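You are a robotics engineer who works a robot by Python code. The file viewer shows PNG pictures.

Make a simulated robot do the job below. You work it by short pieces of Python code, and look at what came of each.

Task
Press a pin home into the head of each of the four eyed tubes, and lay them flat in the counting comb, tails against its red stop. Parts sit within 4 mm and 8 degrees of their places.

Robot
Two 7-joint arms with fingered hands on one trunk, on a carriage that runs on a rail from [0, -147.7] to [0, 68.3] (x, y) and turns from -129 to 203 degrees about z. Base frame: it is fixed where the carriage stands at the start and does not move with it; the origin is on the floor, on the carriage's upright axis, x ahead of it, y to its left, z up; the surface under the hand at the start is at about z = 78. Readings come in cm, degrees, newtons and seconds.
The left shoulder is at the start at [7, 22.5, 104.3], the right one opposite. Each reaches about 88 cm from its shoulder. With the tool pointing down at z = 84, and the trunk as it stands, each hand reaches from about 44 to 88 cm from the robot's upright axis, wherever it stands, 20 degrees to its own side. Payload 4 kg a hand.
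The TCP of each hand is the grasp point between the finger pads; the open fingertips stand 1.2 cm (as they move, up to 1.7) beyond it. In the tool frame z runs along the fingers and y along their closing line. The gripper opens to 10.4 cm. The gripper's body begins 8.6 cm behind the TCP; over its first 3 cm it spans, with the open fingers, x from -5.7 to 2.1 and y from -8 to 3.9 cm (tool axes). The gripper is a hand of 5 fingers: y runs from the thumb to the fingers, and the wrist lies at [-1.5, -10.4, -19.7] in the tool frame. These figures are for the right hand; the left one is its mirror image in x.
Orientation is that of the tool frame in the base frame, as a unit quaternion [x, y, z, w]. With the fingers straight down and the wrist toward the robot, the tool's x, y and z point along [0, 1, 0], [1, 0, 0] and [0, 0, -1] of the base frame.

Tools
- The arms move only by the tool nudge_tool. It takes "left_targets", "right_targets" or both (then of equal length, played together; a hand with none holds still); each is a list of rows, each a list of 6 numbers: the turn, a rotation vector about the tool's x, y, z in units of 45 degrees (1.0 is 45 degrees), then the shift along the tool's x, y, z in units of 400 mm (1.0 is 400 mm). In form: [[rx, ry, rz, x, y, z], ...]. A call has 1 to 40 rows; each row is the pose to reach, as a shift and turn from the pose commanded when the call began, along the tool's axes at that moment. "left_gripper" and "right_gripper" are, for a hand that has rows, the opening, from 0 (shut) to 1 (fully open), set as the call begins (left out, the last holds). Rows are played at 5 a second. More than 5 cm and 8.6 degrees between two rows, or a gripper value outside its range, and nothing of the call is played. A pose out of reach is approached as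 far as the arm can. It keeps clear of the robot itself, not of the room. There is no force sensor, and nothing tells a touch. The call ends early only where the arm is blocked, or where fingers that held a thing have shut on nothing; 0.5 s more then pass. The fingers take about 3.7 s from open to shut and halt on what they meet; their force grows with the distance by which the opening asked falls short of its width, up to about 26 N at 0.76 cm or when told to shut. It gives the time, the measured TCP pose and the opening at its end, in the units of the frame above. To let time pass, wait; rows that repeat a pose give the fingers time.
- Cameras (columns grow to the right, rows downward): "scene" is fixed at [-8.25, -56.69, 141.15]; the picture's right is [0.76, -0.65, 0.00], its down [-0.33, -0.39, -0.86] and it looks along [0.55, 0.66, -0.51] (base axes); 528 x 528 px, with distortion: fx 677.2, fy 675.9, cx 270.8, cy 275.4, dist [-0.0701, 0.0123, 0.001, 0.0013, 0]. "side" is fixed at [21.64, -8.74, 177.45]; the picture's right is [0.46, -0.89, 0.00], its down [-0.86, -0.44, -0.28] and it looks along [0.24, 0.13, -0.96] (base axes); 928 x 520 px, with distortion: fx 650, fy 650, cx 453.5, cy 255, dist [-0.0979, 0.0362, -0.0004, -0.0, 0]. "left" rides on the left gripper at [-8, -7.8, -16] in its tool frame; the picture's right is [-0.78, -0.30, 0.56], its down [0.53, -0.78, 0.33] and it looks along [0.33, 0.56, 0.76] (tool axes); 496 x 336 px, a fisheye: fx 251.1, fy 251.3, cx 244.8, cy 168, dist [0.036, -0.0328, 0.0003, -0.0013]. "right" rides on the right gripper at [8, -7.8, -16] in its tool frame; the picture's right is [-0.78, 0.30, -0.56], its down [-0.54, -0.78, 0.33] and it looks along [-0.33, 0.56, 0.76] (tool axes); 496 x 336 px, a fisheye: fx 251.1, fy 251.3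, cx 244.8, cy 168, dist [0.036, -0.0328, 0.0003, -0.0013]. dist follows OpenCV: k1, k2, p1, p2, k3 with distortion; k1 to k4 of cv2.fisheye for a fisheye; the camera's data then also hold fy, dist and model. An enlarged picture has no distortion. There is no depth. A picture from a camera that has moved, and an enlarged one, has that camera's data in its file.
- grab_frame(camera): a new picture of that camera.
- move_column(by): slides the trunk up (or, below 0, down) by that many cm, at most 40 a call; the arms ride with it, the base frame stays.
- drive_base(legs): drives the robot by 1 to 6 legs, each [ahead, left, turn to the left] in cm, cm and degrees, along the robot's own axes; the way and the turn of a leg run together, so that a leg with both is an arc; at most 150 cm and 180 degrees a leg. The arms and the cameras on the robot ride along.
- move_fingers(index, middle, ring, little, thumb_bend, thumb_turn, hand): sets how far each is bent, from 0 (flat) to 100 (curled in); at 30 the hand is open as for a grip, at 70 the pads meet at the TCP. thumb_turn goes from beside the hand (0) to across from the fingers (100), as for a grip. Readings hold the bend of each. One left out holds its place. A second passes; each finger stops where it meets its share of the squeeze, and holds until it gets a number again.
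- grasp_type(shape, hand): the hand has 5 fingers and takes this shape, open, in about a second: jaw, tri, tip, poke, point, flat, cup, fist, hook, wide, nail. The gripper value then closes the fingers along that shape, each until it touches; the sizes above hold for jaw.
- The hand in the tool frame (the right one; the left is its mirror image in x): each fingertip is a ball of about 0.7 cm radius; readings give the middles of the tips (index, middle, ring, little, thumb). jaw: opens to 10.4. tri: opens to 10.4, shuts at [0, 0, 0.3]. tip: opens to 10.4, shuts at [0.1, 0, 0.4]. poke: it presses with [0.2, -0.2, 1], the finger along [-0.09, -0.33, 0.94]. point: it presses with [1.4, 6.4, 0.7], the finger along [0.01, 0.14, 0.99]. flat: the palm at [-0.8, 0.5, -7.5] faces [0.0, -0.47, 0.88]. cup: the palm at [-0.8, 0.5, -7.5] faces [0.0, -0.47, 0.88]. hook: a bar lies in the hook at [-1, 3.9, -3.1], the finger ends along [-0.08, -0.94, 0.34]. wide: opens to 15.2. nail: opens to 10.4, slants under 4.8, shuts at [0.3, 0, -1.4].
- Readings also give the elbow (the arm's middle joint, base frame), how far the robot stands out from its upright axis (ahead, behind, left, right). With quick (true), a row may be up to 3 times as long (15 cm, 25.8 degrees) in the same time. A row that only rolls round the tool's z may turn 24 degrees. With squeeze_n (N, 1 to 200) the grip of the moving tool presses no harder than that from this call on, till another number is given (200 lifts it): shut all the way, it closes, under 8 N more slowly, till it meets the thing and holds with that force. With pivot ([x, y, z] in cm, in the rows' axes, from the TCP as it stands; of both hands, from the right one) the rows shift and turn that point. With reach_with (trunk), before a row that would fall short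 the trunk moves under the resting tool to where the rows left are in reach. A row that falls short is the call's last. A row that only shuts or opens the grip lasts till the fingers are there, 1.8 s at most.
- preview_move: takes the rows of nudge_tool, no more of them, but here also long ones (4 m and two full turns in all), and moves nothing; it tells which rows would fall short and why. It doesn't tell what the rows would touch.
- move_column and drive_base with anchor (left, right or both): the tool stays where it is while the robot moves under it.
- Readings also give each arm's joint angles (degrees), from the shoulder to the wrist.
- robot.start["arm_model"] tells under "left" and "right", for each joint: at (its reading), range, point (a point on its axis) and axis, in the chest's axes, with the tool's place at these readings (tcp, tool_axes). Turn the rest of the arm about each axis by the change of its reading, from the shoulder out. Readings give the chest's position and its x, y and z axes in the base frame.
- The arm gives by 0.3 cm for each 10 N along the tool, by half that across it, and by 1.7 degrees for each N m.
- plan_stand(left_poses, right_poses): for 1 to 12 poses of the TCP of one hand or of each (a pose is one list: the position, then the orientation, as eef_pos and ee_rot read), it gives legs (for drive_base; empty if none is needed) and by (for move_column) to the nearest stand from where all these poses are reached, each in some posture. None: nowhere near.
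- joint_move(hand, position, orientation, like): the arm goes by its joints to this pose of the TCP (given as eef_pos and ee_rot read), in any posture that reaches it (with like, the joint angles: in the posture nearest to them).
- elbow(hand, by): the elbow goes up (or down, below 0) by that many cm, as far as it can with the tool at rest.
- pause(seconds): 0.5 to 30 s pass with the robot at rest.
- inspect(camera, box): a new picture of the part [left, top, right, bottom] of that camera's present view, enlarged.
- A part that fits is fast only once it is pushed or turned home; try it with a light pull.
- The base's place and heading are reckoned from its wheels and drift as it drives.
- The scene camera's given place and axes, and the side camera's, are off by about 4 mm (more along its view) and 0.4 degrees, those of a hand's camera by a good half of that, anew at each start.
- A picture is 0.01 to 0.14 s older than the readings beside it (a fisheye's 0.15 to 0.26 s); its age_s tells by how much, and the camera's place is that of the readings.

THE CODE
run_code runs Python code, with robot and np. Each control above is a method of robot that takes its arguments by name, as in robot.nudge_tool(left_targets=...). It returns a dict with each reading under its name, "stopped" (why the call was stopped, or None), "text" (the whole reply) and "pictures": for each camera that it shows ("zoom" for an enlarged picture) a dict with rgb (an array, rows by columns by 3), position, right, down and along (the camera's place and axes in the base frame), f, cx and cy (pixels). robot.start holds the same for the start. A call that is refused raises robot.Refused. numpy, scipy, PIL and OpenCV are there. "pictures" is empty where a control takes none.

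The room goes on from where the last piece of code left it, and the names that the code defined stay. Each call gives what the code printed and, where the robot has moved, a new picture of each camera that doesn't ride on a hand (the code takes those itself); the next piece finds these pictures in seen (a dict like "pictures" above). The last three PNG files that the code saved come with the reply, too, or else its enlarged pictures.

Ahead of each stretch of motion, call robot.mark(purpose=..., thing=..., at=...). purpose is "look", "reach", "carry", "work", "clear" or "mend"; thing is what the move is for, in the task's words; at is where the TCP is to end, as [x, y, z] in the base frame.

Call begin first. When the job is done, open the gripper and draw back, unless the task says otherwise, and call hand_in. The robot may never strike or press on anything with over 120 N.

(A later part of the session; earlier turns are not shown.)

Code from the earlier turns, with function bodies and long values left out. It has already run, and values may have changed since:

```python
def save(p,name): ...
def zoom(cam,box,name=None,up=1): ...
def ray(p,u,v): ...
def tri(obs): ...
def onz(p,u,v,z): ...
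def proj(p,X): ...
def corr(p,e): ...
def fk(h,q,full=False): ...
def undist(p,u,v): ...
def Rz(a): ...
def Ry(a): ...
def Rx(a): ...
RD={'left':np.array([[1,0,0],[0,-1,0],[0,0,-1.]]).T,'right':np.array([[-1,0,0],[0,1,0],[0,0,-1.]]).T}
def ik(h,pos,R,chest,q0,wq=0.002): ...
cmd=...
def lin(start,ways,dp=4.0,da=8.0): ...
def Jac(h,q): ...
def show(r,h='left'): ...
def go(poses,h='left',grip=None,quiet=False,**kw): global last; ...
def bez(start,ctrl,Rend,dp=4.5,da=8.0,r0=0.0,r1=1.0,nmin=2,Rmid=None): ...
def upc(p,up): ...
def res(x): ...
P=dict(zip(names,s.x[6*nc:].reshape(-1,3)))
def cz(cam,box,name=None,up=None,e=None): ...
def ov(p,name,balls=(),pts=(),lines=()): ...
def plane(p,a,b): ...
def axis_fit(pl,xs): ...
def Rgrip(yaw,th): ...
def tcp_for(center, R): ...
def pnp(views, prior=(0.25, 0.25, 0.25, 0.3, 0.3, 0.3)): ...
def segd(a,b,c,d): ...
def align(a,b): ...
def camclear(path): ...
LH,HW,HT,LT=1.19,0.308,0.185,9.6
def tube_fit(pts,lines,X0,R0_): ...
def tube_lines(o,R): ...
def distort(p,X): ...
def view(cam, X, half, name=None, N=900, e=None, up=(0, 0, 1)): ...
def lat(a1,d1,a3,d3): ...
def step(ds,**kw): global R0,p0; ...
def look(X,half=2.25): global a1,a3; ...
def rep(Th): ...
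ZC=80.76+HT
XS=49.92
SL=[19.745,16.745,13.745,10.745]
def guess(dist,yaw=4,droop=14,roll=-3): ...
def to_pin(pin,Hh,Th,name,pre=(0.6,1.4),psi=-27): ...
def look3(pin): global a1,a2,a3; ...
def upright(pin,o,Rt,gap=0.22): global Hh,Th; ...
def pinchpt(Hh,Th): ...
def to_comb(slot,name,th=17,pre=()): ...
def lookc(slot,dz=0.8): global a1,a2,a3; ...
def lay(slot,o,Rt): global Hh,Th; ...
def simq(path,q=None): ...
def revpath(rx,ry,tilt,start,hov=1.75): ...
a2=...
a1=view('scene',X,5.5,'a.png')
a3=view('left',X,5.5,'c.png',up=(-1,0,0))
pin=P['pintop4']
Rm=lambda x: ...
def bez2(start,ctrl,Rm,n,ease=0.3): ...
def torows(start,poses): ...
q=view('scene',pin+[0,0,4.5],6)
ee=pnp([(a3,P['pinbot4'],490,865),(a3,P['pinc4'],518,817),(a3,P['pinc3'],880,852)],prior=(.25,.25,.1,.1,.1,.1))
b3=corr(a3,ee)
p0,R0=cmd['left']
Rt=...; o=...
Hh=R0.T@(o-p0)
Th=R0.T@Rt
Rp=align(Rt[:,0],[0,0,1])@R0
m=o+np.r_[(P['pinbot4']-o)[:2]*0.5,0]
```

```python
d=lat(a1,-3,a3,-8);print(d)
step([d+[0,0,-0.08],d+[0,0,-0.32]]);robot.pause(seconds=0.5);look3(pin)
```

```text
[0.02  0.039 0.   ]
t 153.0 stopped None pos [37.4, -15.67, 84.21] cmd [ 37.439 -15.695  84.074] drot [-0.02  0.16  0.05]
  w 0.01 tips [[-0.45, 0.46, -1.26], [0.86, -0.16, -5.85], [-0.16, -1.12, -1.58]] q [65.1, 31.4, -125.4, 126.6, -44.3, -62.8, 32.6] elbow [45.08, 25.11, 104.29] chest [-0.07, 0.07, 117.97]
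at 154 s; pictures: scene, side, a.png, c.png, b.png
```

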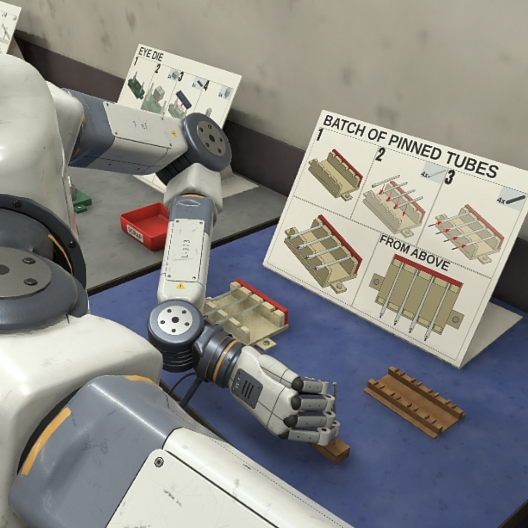

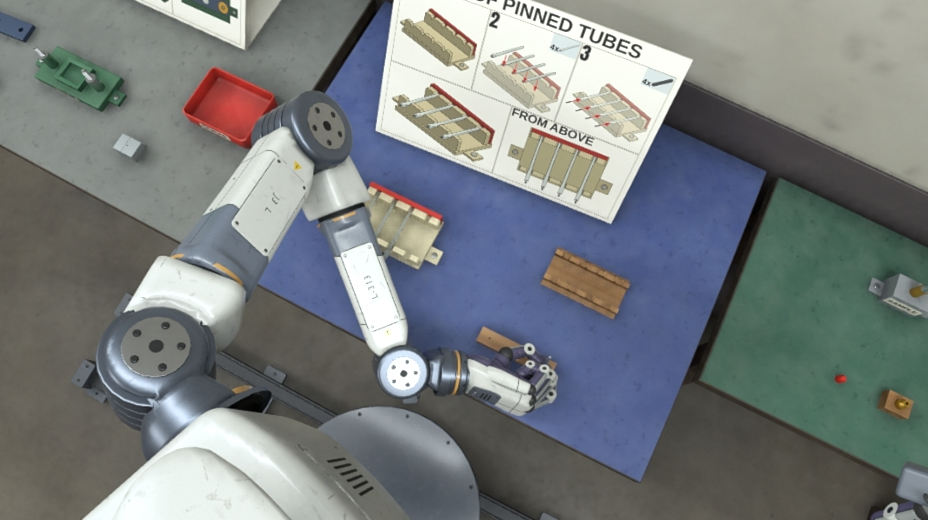

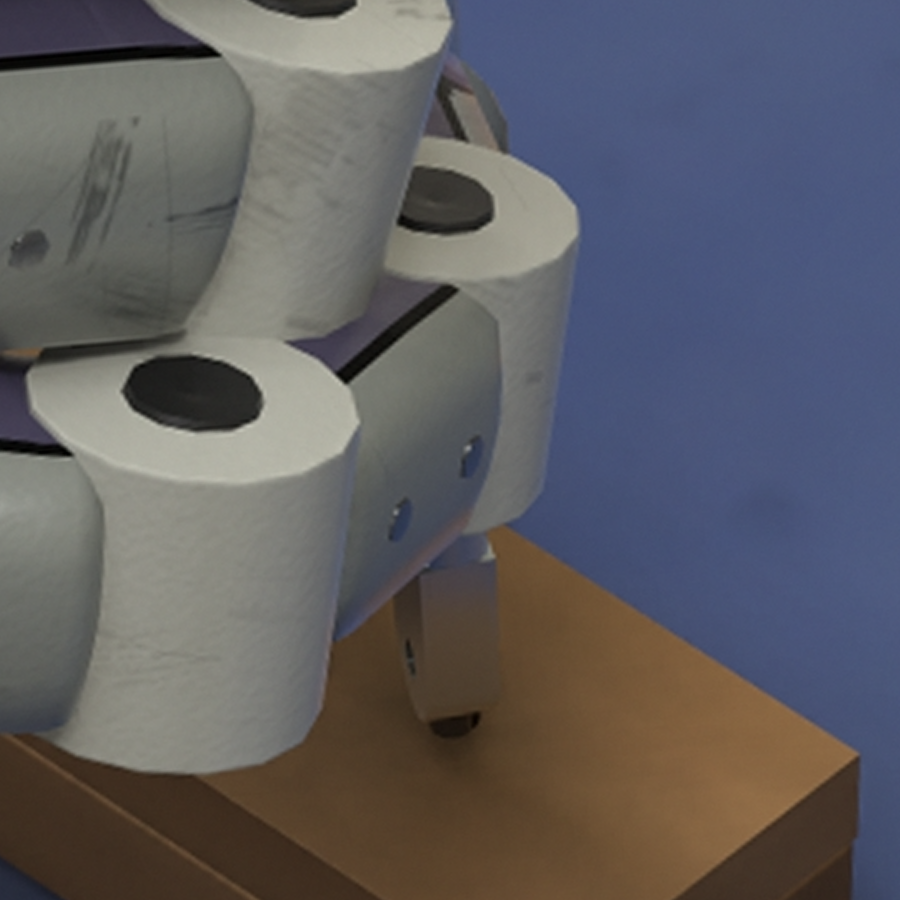

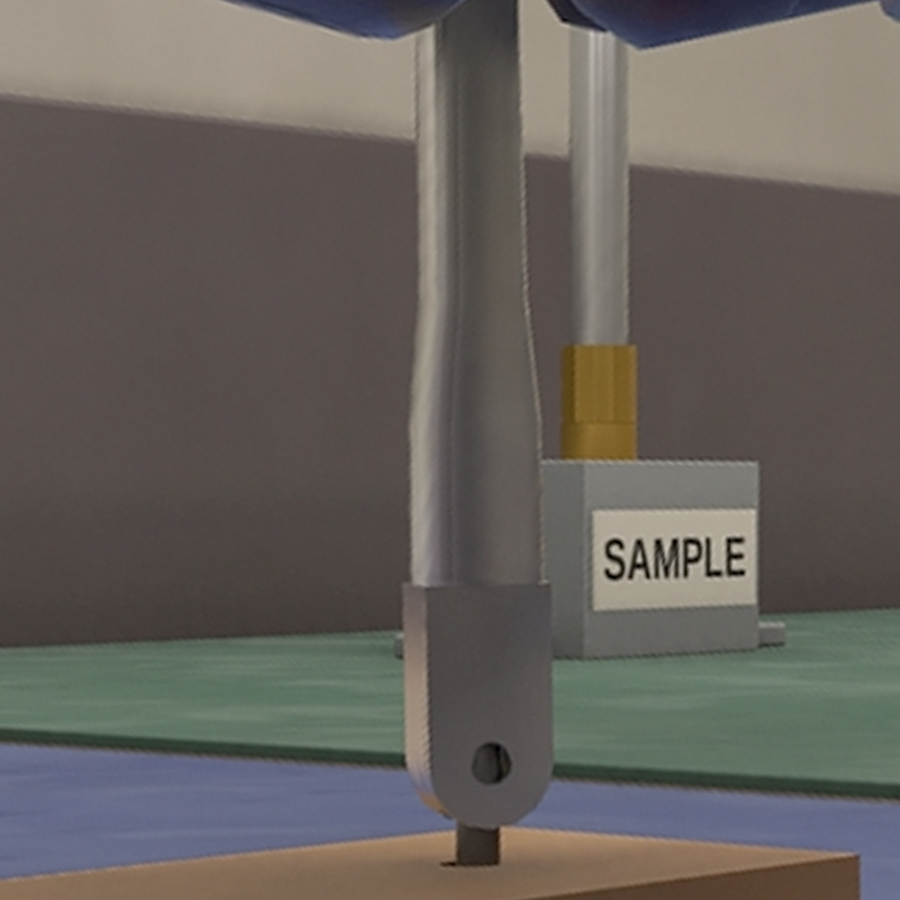

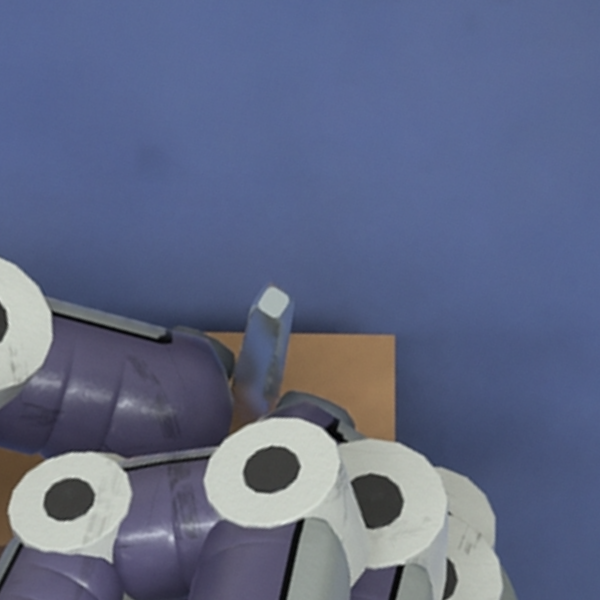

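```python
ee=pnp([(a3,P['pinbot4'],470,864),(a3,P['pinc4'],497,826),(a3,P['pinc3'],860,854)],prior=(.25,.25,.1,.1,.1,.1));b3=corr(a3,ee)
p0,R0=cmd['left']
o,Rt=tube_fit([(a1,(HW,0,-HT),410,657),(a1,(LH,HW,-HT),422,571),(a1,(LH,HW,HT),496,558),(b3,(HW,0,-HT),491,763),(b3,(LH,HW,-HT),549,583),(b3,(LH,-HW,-HT),427,586),(b3,(LH,-HW,HT),403,584),(a2,(LT,0,0),273,302)],[],p0+R0@Hh,R0@Th)
print(o,o-P['pinbot4'],Rt[:,0]);Hh=R0.T@(o-p0-[0,0,0.12]);Th=R0.T@Rt;rep(Th)
s,Pp=pinchpt(Hh,Th);print(s,Pp)
Th=Rz(4.0)@Ry(20.5)@Rx(-1);Hh=Pp-s*Th[:,0]
Rl=Ry(18-20.5)@RD['left']@Th.T
tgt=np.array([XS-LT-0.4+s,SL[3],ZC+1.5])-Rl@Pp
up=[(p0+[0,0,z],R0) for z in (0.35,0.85,1.4)];st=up[-1]
path=up+bez(st,[st[0]+[0,0,4],tgt+[-1,-3,4.5],tgt],Rl,r0=0.04,r1=0.93,da=7.5,dp=3)
for (p,R),(q,e,pts) in list(zip(path,simq(path)))[::2]:
    print(p.round(1),'pin',(p+R@(Hh-0.85*Th[:,0])).round(1),q.round(0),round(e,2),'el',pts[3].round(0),'wr',pts[5].round(0))
print(robot.preview_move(left_targets=torows(cmd['left'],path+[(tgt+[.4,0,-1.7],Rl)]))['text'])
```

```text
pnp [-0.09  -0.171  0.01   0.01   0.012 -0.   ] res 1.04
fit res [ 0.009  0.012  0.002  0.009 -0.014 -0.008 -0.006 -0.002 -0.016 -0.003  0.006  0.004  0.007 -0.008  0.001 -0.001]
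[ 36.968 -15.238  79.925] [-0.057 -0.018  0.22 ] [-0.013  0.038  0.999]
in hand: yaw 2.8 droop 21.8 roll -3.5
4.223434995047429 [-0.28  -0.321 -0.689]
[ 37.4 -15.7  84.4] pin [ 36.9 -15.1  79.3] [  65.   31. -125.  127.  -44.  -63.   33.] 0.0 el [ 45.  25. 104.] wr [26.  2. 92.]
[ 37.4 -15.7  85.5] pin [ 36.9 -15.1  80.4] [  66.   32. -125.  128.  -43.  -63.   32.] 0.0 el [ 45.  25. 105.] wr [26.  2. 93.]
[ 37.5 -15.5  86.1] pin [ 36.8 -14.9  81. ] [  68.   32. -124.  130.  -40.  -63.   31.] 0.0 el [ 45.  25. 106.] wr [26.  2. 94.]
[ 37.8 -14.3  86.8] pin [ 36.3 -13.6  81.9] [  71.   35. -122.  134.  -29.  -61.   34.] 0.0 el [ 46.  27. 108.] wr [27.  3. 97.]
[ 38.5 -11.6  87.2] pin [ 36.  -10.8  82.7] [  77.   41. -121.  138.  -16.  -55.   37.] 0.0 el [ 46.  30. 111.] wr [ 29.   4. 100.]
[39.5 -7.5 87.2] pin [36.1 -6.5 83.4] [  85.   50. -123.  139.   -2.  -43.   40.] 0.0 el [ 44.  34. 115.] wr [ 33.   7. 103.]
[40.8 -2.5 86.6] pin [36.5 -1.5 83.7] [  99.   58. -133.  137.   17.  -27.   36.] 0.0 el [ 42.  39. 120.] wr [ 37.  11. 104.]
[42.1  2.5 85.5] pin [37.2  3.3 83.8] [ 112.   61. -147.  131.   58.  -14.    7.] 0.0 el [ 40.  40. 123.] wr [ 42.  15. 104.]
[43.1  6.5 84.2] pin [38.   7.1 83.6] [ 106.   68. -138.  123.  107.  -25.  -37.] 0.0 el [ 38.  43. 120.] wr [ 46.  18. 103.]
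[43.8  9.  83. ] pin [38.6  9.4 83.3] [ 101.   69. -134.  114.  122.  -35.  -46.] 0.0 el [ 38.  43. 119.] wr [ 50.  19. 102.]
[44.1 10.2 82. ] pin [39.  10.5 82.5] [  98.   69. -133.  111.  126.  -37.  -49.] 0.0 el [ 38.  43. 119.] wr [ 51.  20. 101.]
every row is in reach
left fingertips at the last pose, as now bent (base frame): [[44.7, 10.0, 81.3], [47.3, 10.7, 85.3], [49.0, 11.0, 85.4], [50.2, 11.3, 85.5], [44.8, 11.6, 81.5]]
at 154 s; pictures: scene, side
```

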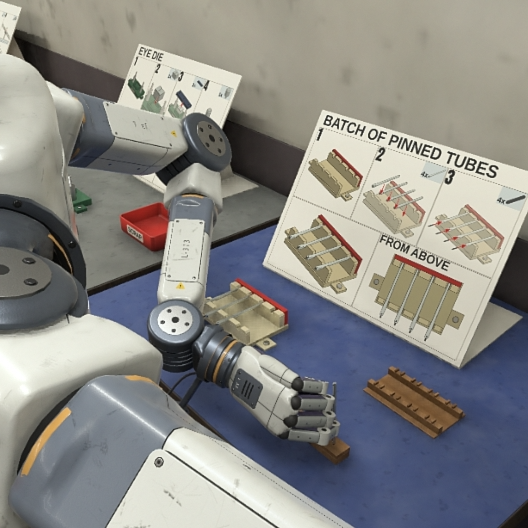

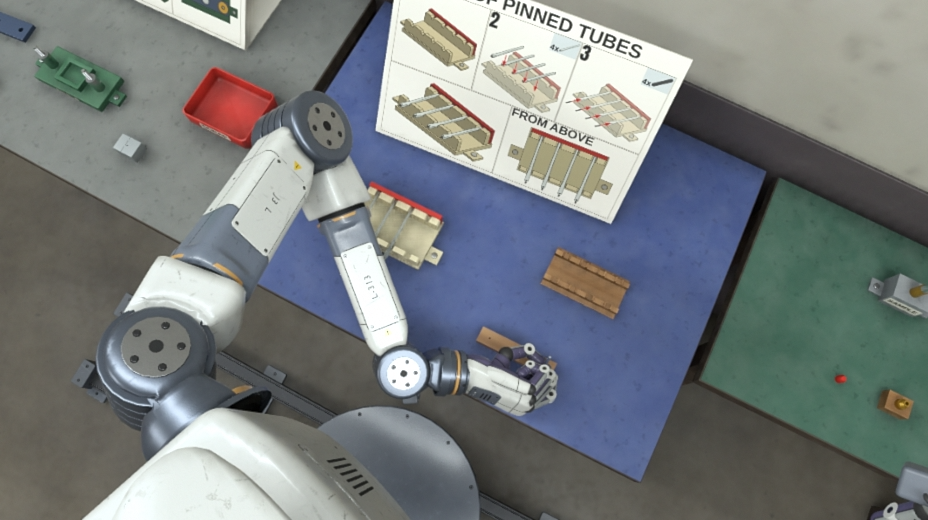

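```python
robot.mark(purpose='carry',thing='fourth eyed tube into the counting comb',at=list(map(float,tgt+[0.4,0,-1.6])))
go(path,squeeze_n=6);robot.pause(seconds=0.5);lookc(SL[3])
```

```text
t 158.4 stopped None pos [44.28, 10.49, 81.54] cmd [44.218 10.458 81.691] drot [ 0.22  0.   -0.06]
  w 0.01 tips [[-0.45, 0.46, -1.26], [0.86, -0.16, -5.85], [-0.24, -1.11, -1.52]] q [90.2, 71.0, -123.0, 110.8, 121.5, -39.9, -46.6] elbow [37.08, 44.49, 116.91] chest [0.1, -0.03, 118.08]
at 159 s; pictures: scene, side, a.png, b.png, c.png
```

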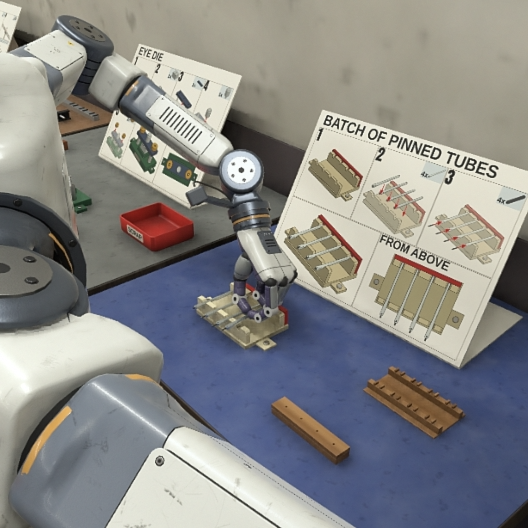

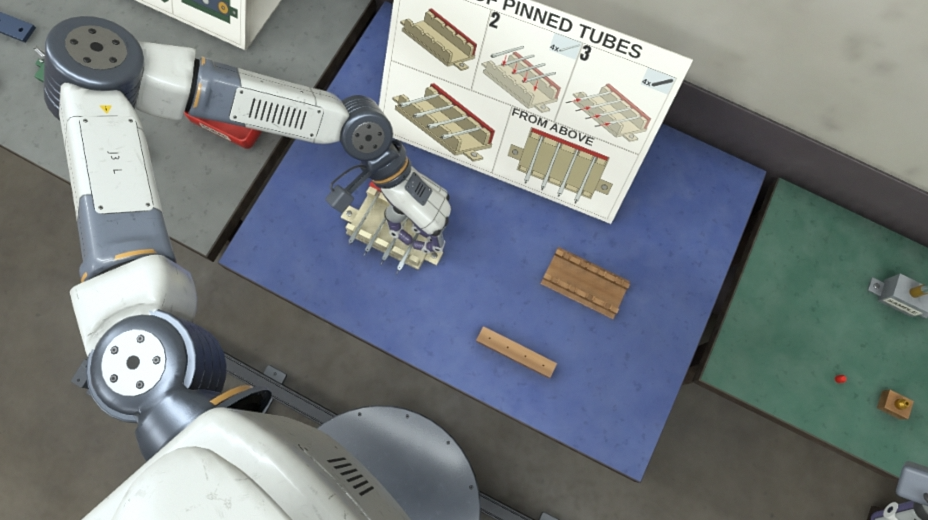

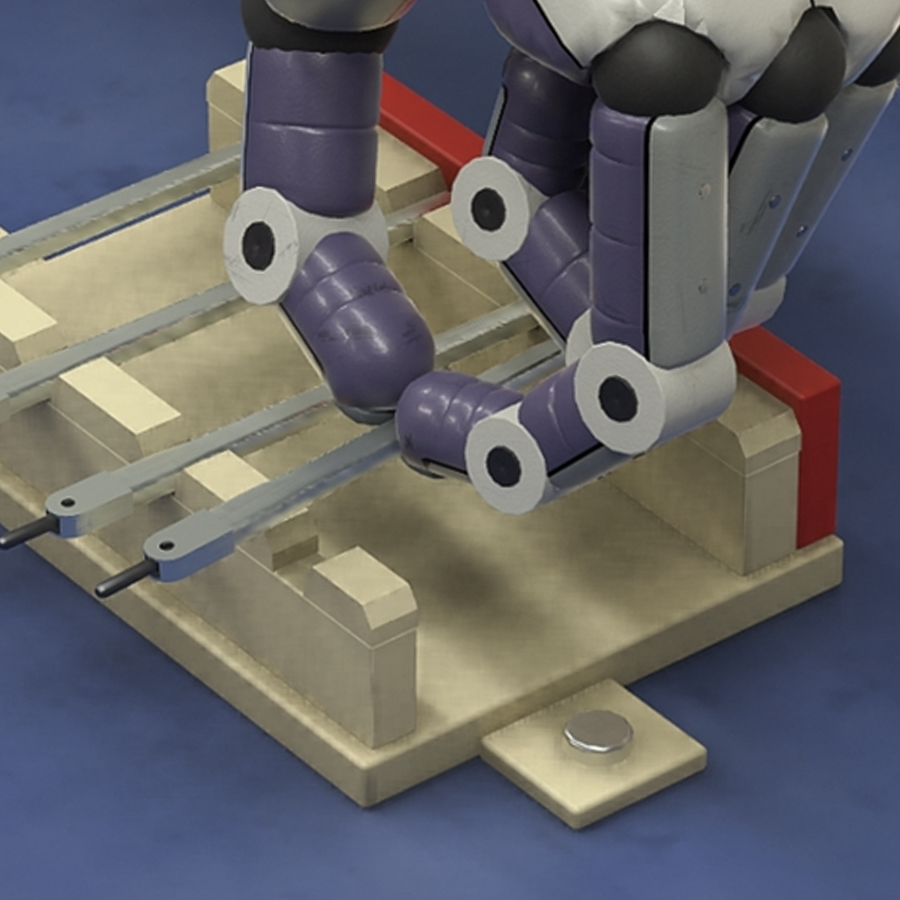

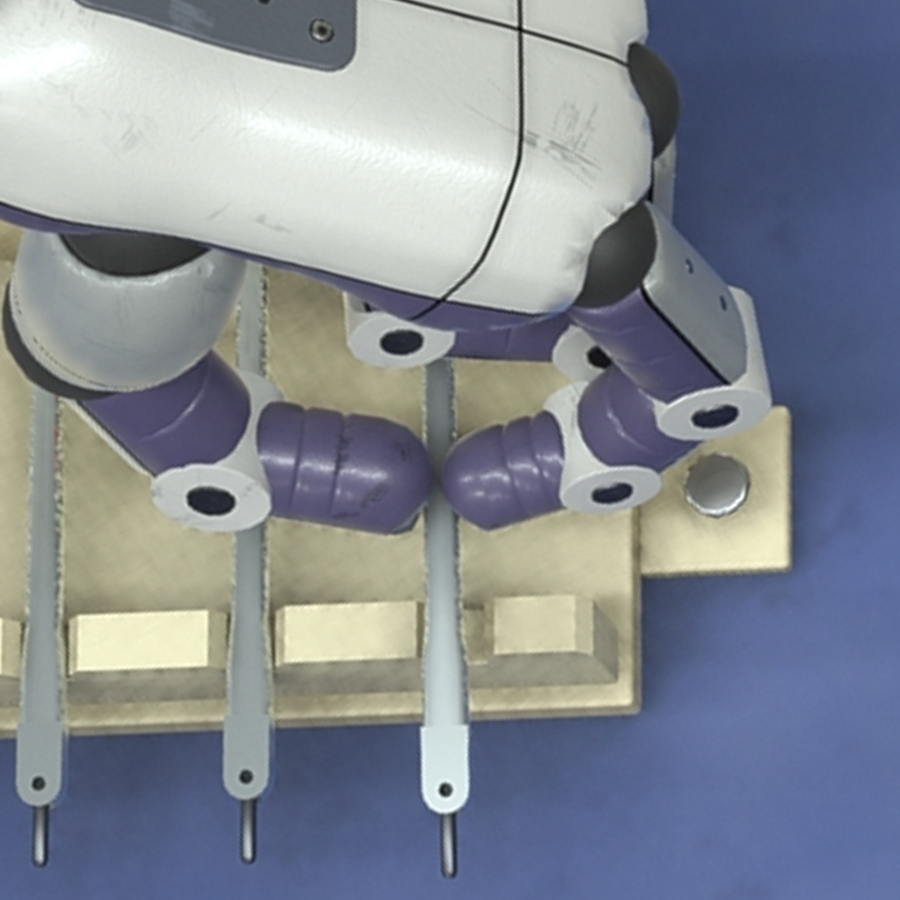

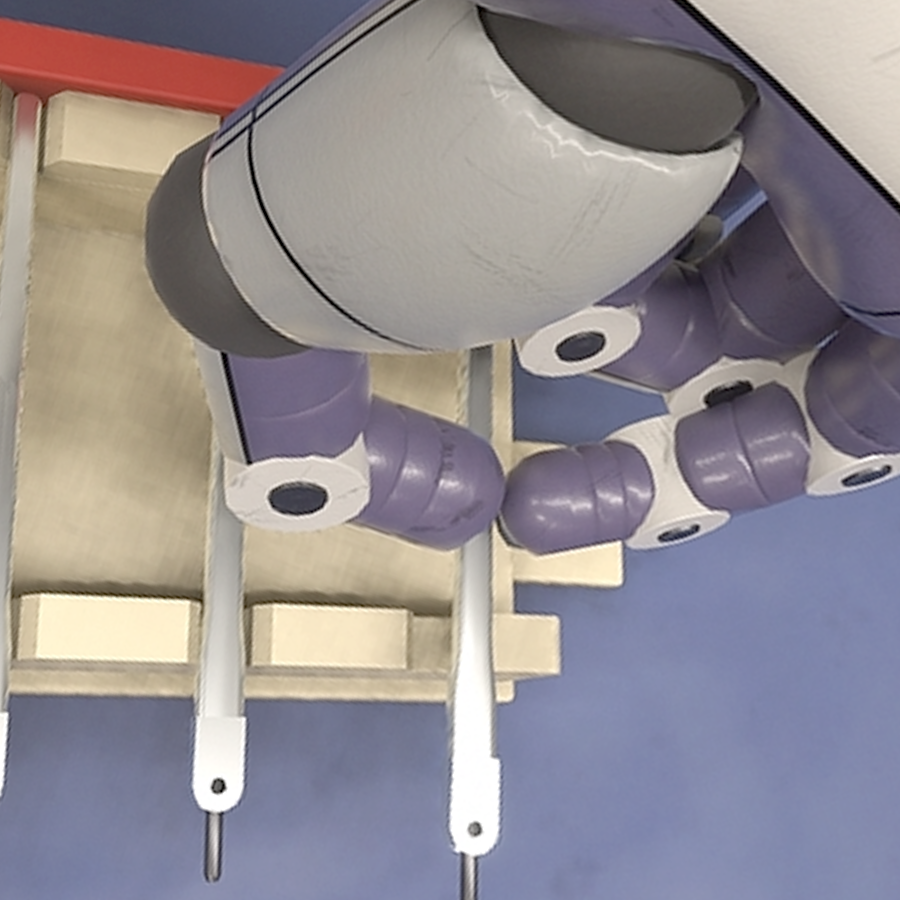

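```python
eC,e_=tri([(a1,68,502),(a2,246,777)]);print(eC,e_)
iD,e_=tri([(a1,503,466),(a2,612,493)]);print(iD,e_)
tI,e_=tri([(a1,258,246),(a2,211,500)]);print(tI,e_)
eD,e_=tri([(a1,166,546),(a2,445,790)]);print(eD,e_)
print(tri([(a1,98,592),(a2,449,877)]))
ee=pnp([(a3,eC,219,786),(a3,iD,678,531),(a3,tI,298,498),(a3,eD,475,829)]);b3=corr(a3,ee)
p0,R0=cmd['left']
o,Rt=tube_fit([(a1,(HW,0,-HT),166,546),(a2,(HW,0,-HT),445,790),(b3,(HW,0,-HT),475,829),(a1,(-.85,0,0),98,592),(a2,(-.85,0,0),449,877),(b3,(LH,HW,-HT),499,758)],[(a1,380,447),(a1,525,368),(a2,440,375),(a2,442,560),(b3,477,355),(b3,474,580)],p0+R0@Hh,R0@Th)
print(o,Rt,o+LT*Rt[:,0]);rep(R0.T@Rt);print(pinchpt(R0.T@(o-p0),R0.T@Rt))
for p,n in[(a1,'a.png')]: ov(p,n,lines=tube_lines(o,Rt))
```

```text
[40.585 13.795 81.09 ] [0.003, 0.003]
[43.888  8.161 83.36 ] [0.005, 0.005]
[43.855 13.612 84.148] [0.012, 0.012]
[40.053 10.707 82.291] [0.004, 0.004]
(array([38.887, 10.698, 82.043]), [0.002, 0.002])
pnp [-0.1   -0.137 -0.024  0.051  0.068  0.135] res 0.61
fit res [-0.001 -0.001  0.002  0.011  0.004 -0.001  0.008  0.003  0.    -0.014 -0.012  0.009 -0.025  0.013 -0.004  0.016  0.002 -0.005]
[39.749 10.705 82.092] [[ 0.997  0.006  0.071]
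 [ 0.005 -1.     0.023]
 [ 0.071 -0.023 -0.997]] [49.325 10.748 82.776]
in hand: yaw 3.4 droop 22.1 roll 0.2
(np.float64(4.410368427977152), array([-0.265, -0.299, -0.654]))
at 159 s; pictures: a.png
```

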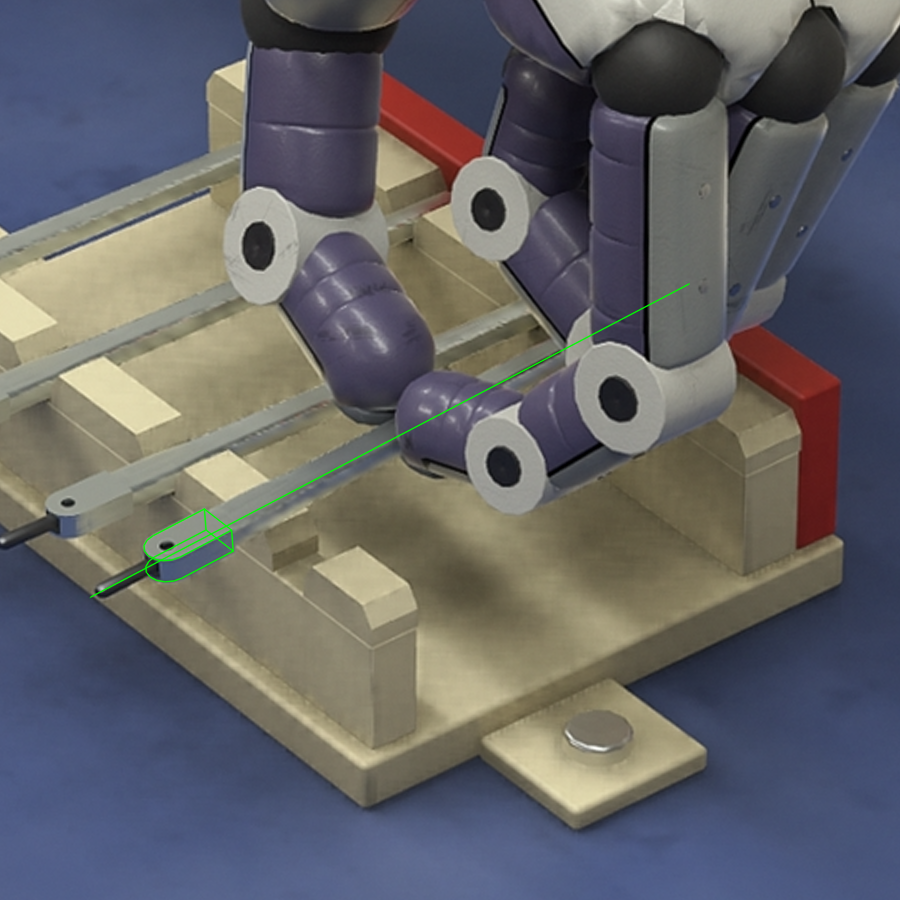

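```python
lay(SL[3],o+[0,0,0.04],Rt);lookc(SL[3],0)
```

```text
[44.778 10.478 80.105] [44.218 10.458 81.691]
t 160.3 stopped None pos [44.75, 10.52, 80.17] cmd [44.838 10.478 80.105] drot [0.22 0.   0.2 ]
  w 0.01 tips [[-0.45, 0.46, -1.26], [0.86, -0.16, -5.85], [-0.24, -1.11, -1.52]] q [87.4, 69.3, -122.2, 108.0, 123.0, -39.0, -49.2] elbow [37.47, 43.34, 116.63] chest [-0.08, 0.02, 118.09]
at 160 s; pictures: scene, side, a.png, b.png, c.png
```

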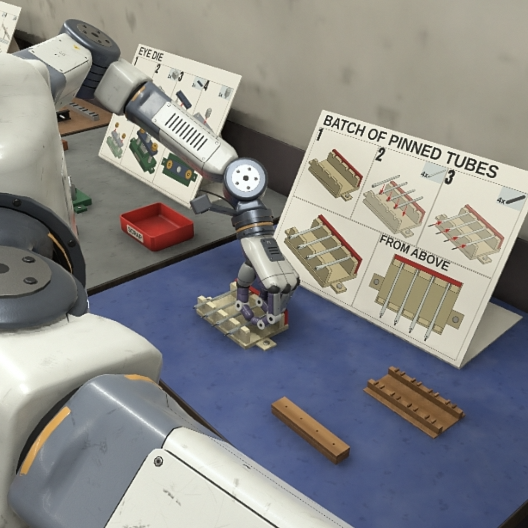

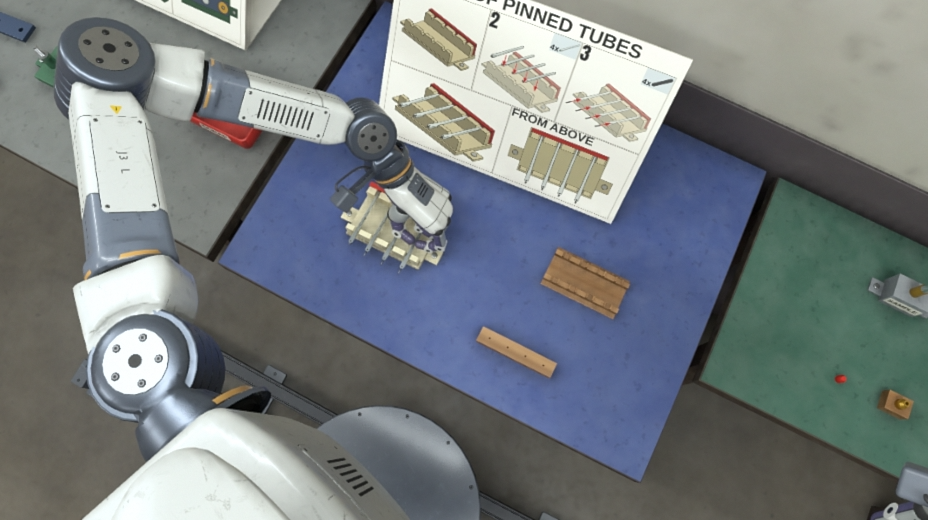

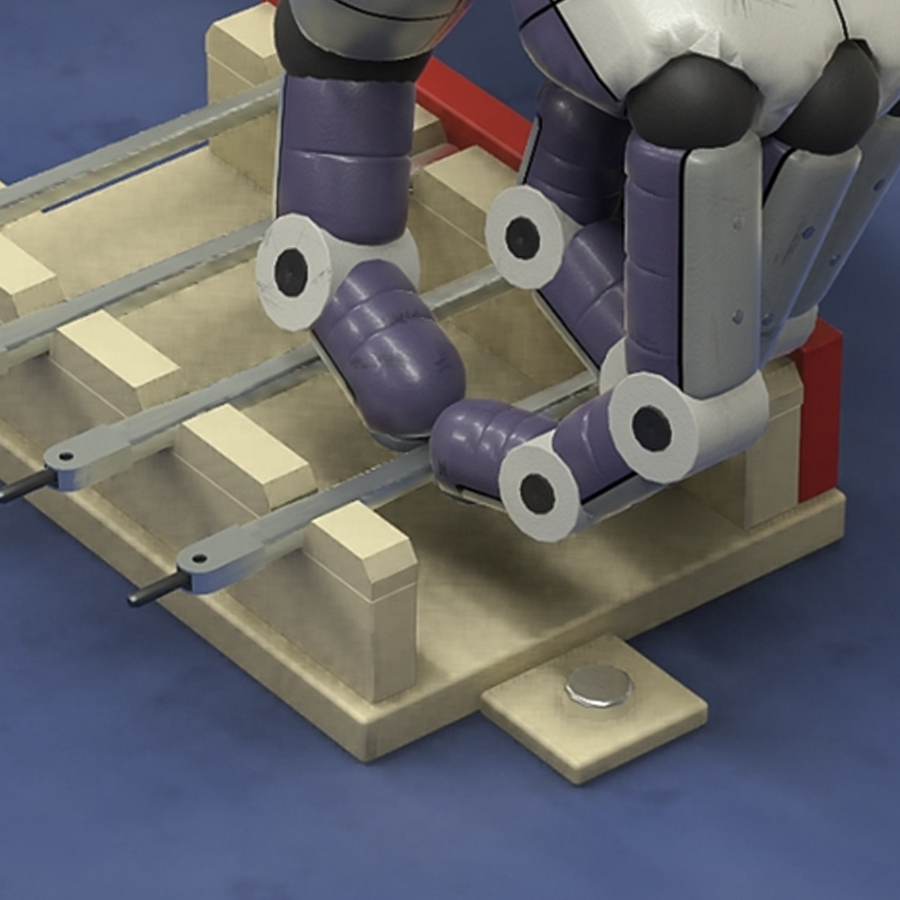

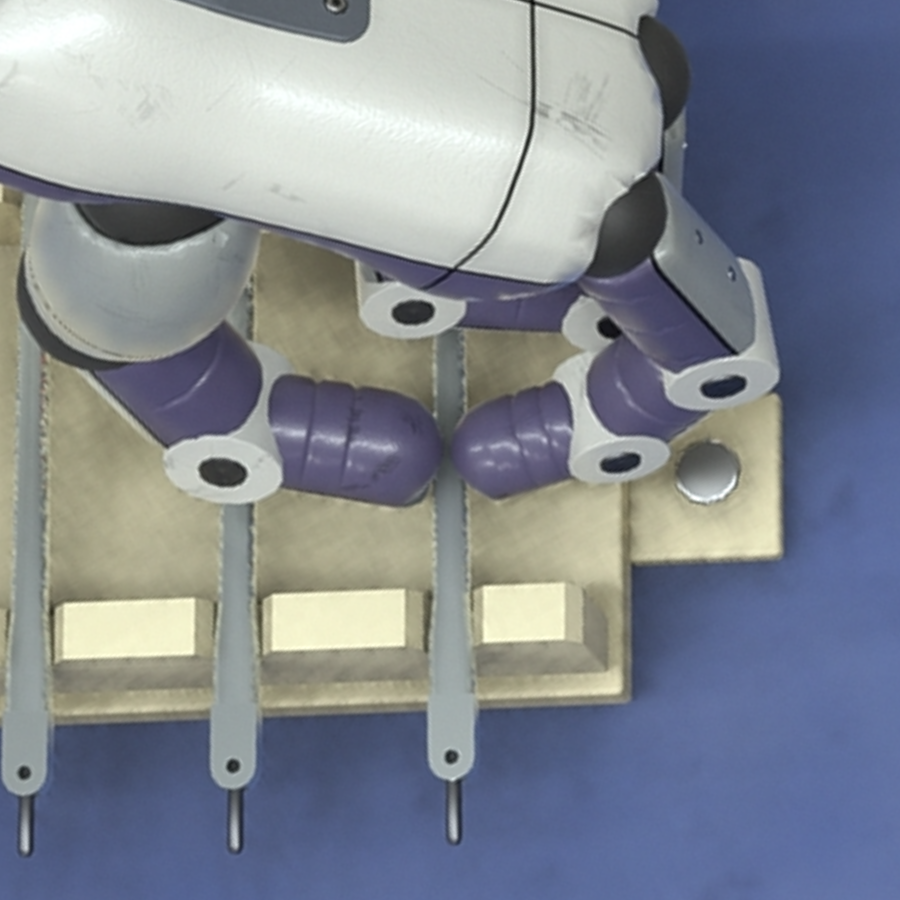

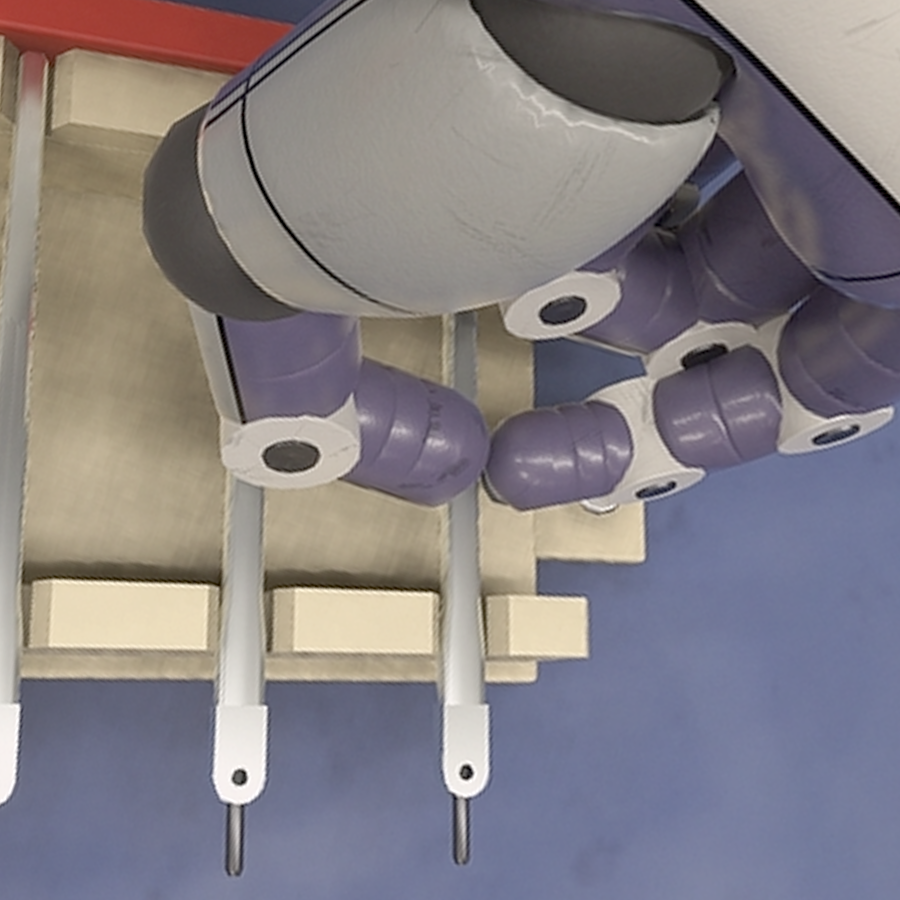

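```python
print(tri([(a1,199,559),(a2,451,757)]),tri([(a1,129,601),(a2,454,844)]))
o,Rt=tube_fit([(a1,(HW,0,-HT),199,559),(a2,(HW,0,-HT),451,757),(a1,(-.85,0,0),129,601),(a2,(-.85,0,0),454,844)],[(a1,410,470),(a1,555,397),(a2,450,345),(a2,451,545)],np.array([40.3,10.745,80.9]),RD['left'])
print(o,Rt[:,0],o+LT*Rt[:,0])
p0,R0=cmd['left']
for nm,ob in dict(mDIP=[(a1,522,238),(a2,413,312)],iDIP=[(a1,538,493),(a2,620,462)],iPIP=[(a1,652,429),(a2,723,387)],tIP=[(a1,291,273),(a2,222,472)],ib=[(a1,481,449),(a2,500,449)],tb=[(a1,408,381),(a2,384,449)]).items():
    X,e_=tri(ob);print(nm,X,R0.T@(X-p0),e_)
X=np.array([40.3,15.2,80.9])
a1=view('scene',X,5.3,'a.png');a2=view('side',X,5.3,'b.png',up=(1,0,0))
```

```text
(array([40.603, 10.712, 81.045]), [0.003, 0.003]) (array([39.409, 10.705, 80.878]), [0.005, 0.005])
fit res [-0.007 -0.001  0.005  0.018  0.017  0.009 -0.009 -0.013 -0.028  0.018 -0.002  0.003]
[40.281 10.719 80.869] [1.    0.002 0.024] [49.878 10.74  81.099]
mDIP [46.192 10.637 84.069] [ 0.079 -0.229 -4.184] [0.007, 0.007]
iDIP [44.498  8.168 81.862] [-1.027  2.214 -1.606] [0.004, 0.004]
iPIP [45.051  6.434 83.638] [-1.172  3.908 -3.497] [0.006, 0.006]
tIP [44.419 13.62  82.657] [-0.956 -3.26  -2.241] [0.003, 0.003]
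ib [44.871  9.919 81.469] [-0.427  0.506 -1.317] [0.021, 0.021]
tb [44.86  11.518 81.759] [-0.412 -1.101 -1.561] [0.0, 0.0]
at 160 s; pictures: a.png, b.png
```

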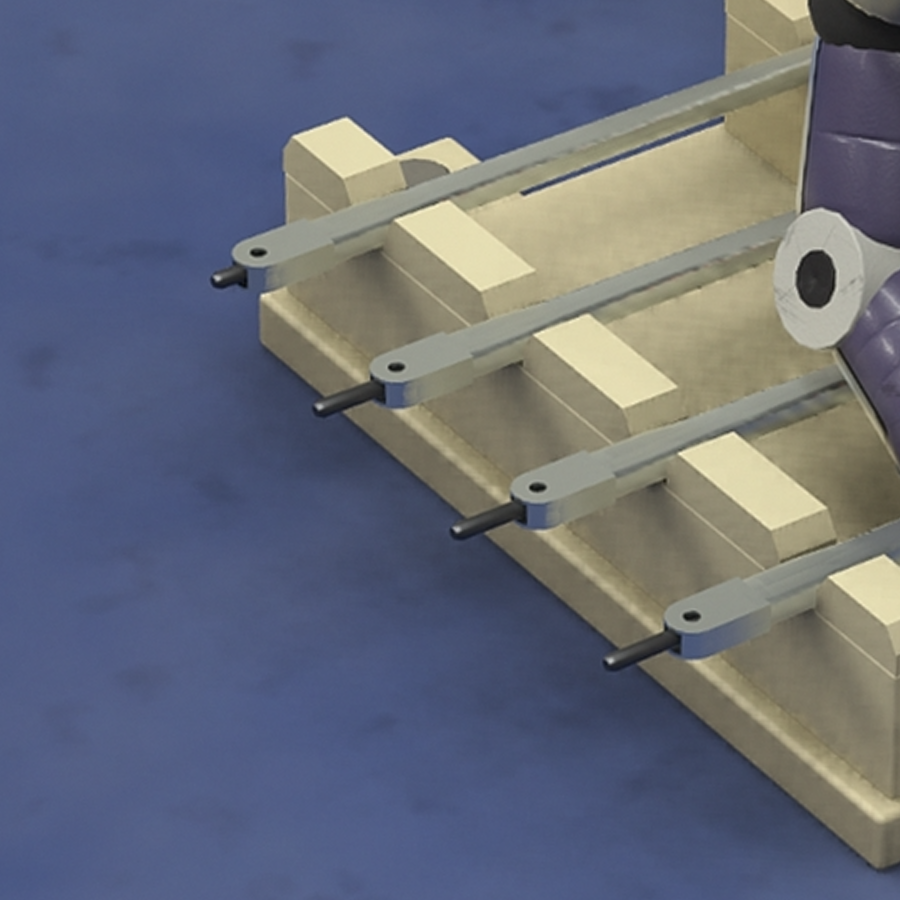

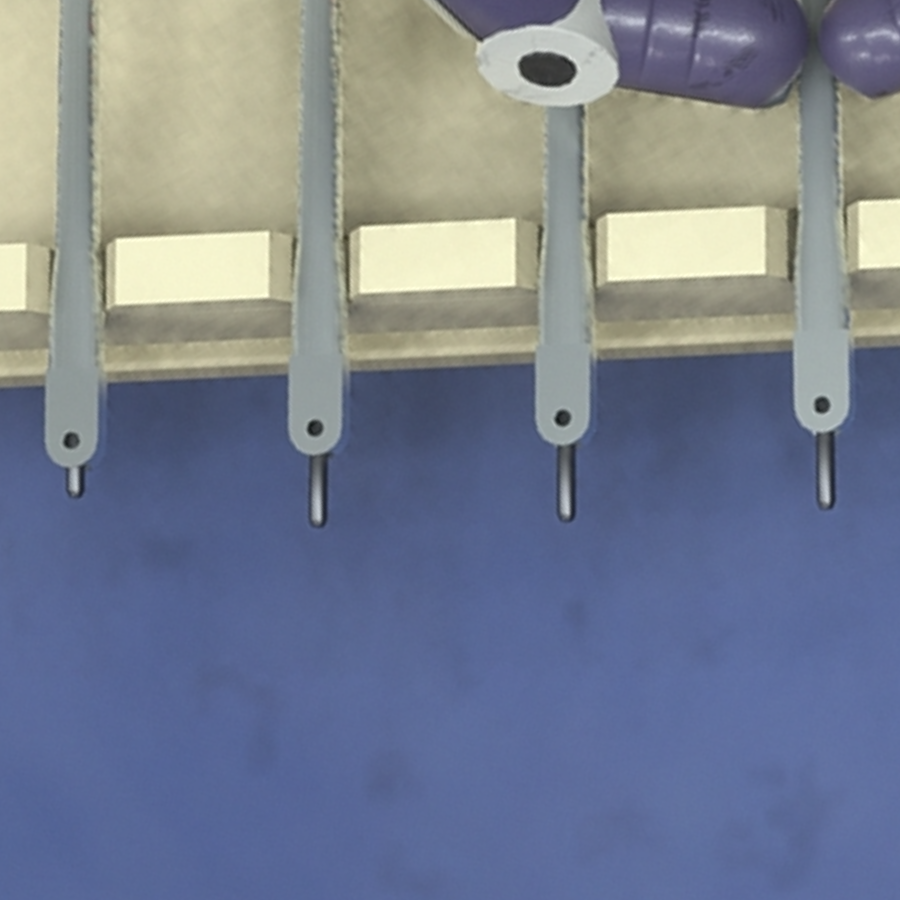

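```python
PT=[tri([(a1,*a),(a2,*b)])[0] for a,b in zip([(214,281),(317,409),(454,533),(607,663)],[(76,497),(318,527),(567,521),(826,509)])];print(PT)
EY=[tri([(a1,*a),(a2,*b)])[0] for a,b in zip([(258,252),(396,367),(537,487),(691,616)],[(71,441),(315,428),(562,418),(822,405)])];print(EY)
p0,R0=cmd['left'];RK=RD['left'].copy();KB=np.array([-0.26,0.03,0.34])
tgt=PT[3]+[-0.69-0.65,0,0.9]-RK@KB;print(tgt)
st=(p0+[0,0,0.04],R0)
path=bez(st,[p0+[0,0,3.3],p0+[-0.5,0,3.3],tgt+[0,0,2.0],tgt],RK,r0=.15,r1=.9,dp=1.6,da=5)
print(np.round([p+R@[-.3,0,-0.7] for p,R in path],1).tolist())
test=path+[(PT[i]+[dx,0,0]-RK@KB,RK) for i in(3,2,1,0) for dx in(-1.3,0.3,-1.3)]
pv=robot.preview_move(left_targets=torows(cmd['left'],test));print(pv['text'])
print([q.round(0) for q,e,pts in simq(test)][-12::3])
if 'every row is in reach' in pv['text']:
    robot.mark(purpose='clear',thing='eyed tube in the counting comb',at=list(map(float,p0+[0,0,2.5])))
    go([st],grip=0.14)
    robot.mark(purpose='reach',thing='pin of the fourth tube',at=list(map(float,tgt+[0.6,0,-0.9])))
    go(path)
    r=robot.grasp_type(shape='poke',hand='left');last=r;show(r)
    X=PT[3]+[0.3,0,0.8]
    a1=view('scene',X,4.5,'a.png');a2=view('side',X,4.5,'b.png',up=(1,0,0));a3=view('left',X,4.5,'c.png',up=(1,0,0))
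```

```text
[array([39.94 , 19.783, 80.892]), array([39.459, 16.798, 80.897]), array([39.397, 13.787, 80.889]), array([39.409, 10.692, 80.886])]
[array([40.588, 19.8  , 81.064]), array([40.606, 16.803, 81.061]), array([40.588, 13.807, 81.064]), array([40.598, 10.701, 81.063])]
[38.329 10.722 82.126]
[[44.8, 10.4, 81.6], [44.6, 10.4, 82.5], [44.1, 10.5, 83.3], [43.1, 10.5, 83.9], [41.7, 10.6, 84.1], [40.1, 10.6, 84.1], [38.8, 10.7, 83.7], [38.2, 10.7, 83.3], [38.0, 10.7, 82.8]]
every row is in reach
left fingertips at the last pose, as now bent (base frame): [[38.5, 19.4, 82.5], [39.8, 20.1, 87.1], [41.4, 20.3, 87.8], [42.6, 20.4, 88.3], [38.6, 21.0, 82.7]]
[array([  90.,   81., -128.,  131.,   80.,  -27.,  -26.]), array([  90.,   88., -128.,  131.,   89.,  -29.,  -39.]), array([  90.,   94., -128.,  129.,   96.,  -32.,  -51.]), array([  91.,   98., -127.,  127.,  103.,  -36.,  -61.])]
t 161.6 stopped None pos [44.84, 10.41, 80.17] cmd [44.838 10.478 80.145] drot [ 0.23 -0.11  0.2 ]
  w 1.48 tips [[-0.27, 1.54, -1.3], [0.87, -0.44, -4.79], [-0.25, -1.56, -1.45]] q [87.4, 69.3, -122.1, 107.9, 123.0, -39.0, -49.2] elbow [37.47, 43.34, 116.63] chest [-0.03, 0.02, 118.09]
t 163.9 stopped None pos [38.35, 10.81, 82.15] cmd [38.329 10.722 82.126] drot [0.23 0.34 0.11]
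  w 1.48 tips [[-0.27, 1.54, -1.3], [0.93, -0.37, -4.68], [-0.25, -1.56, -1.45]] q [85.2, 83.0, -121.5, 132.2, 81.1, -29.7, -26.9] elbow [31.11, 48.33, 116.7] chest [-0.03, 0.02, 118.09]
t 165.5 stopped None pos [38.31, 10.81, 82.14] cmd [38.329 10.722 82.126] drot [0.11 0.34 0.11]
  w 0.0 tips [[-0.24, 0.11, 0.24], [0.9, -0.35, -4.47], [-1.32, 0.14, -3.61]] q [85.2, 83.0, -121.5, 132.3, 81.1, -29.7, -27.0] elbow [31.11, 48.33, 116.7] chest [-0.03, 0.02, 118.09]
at 166 s; pictures: scene, side, a.png, b.png, c.png
```

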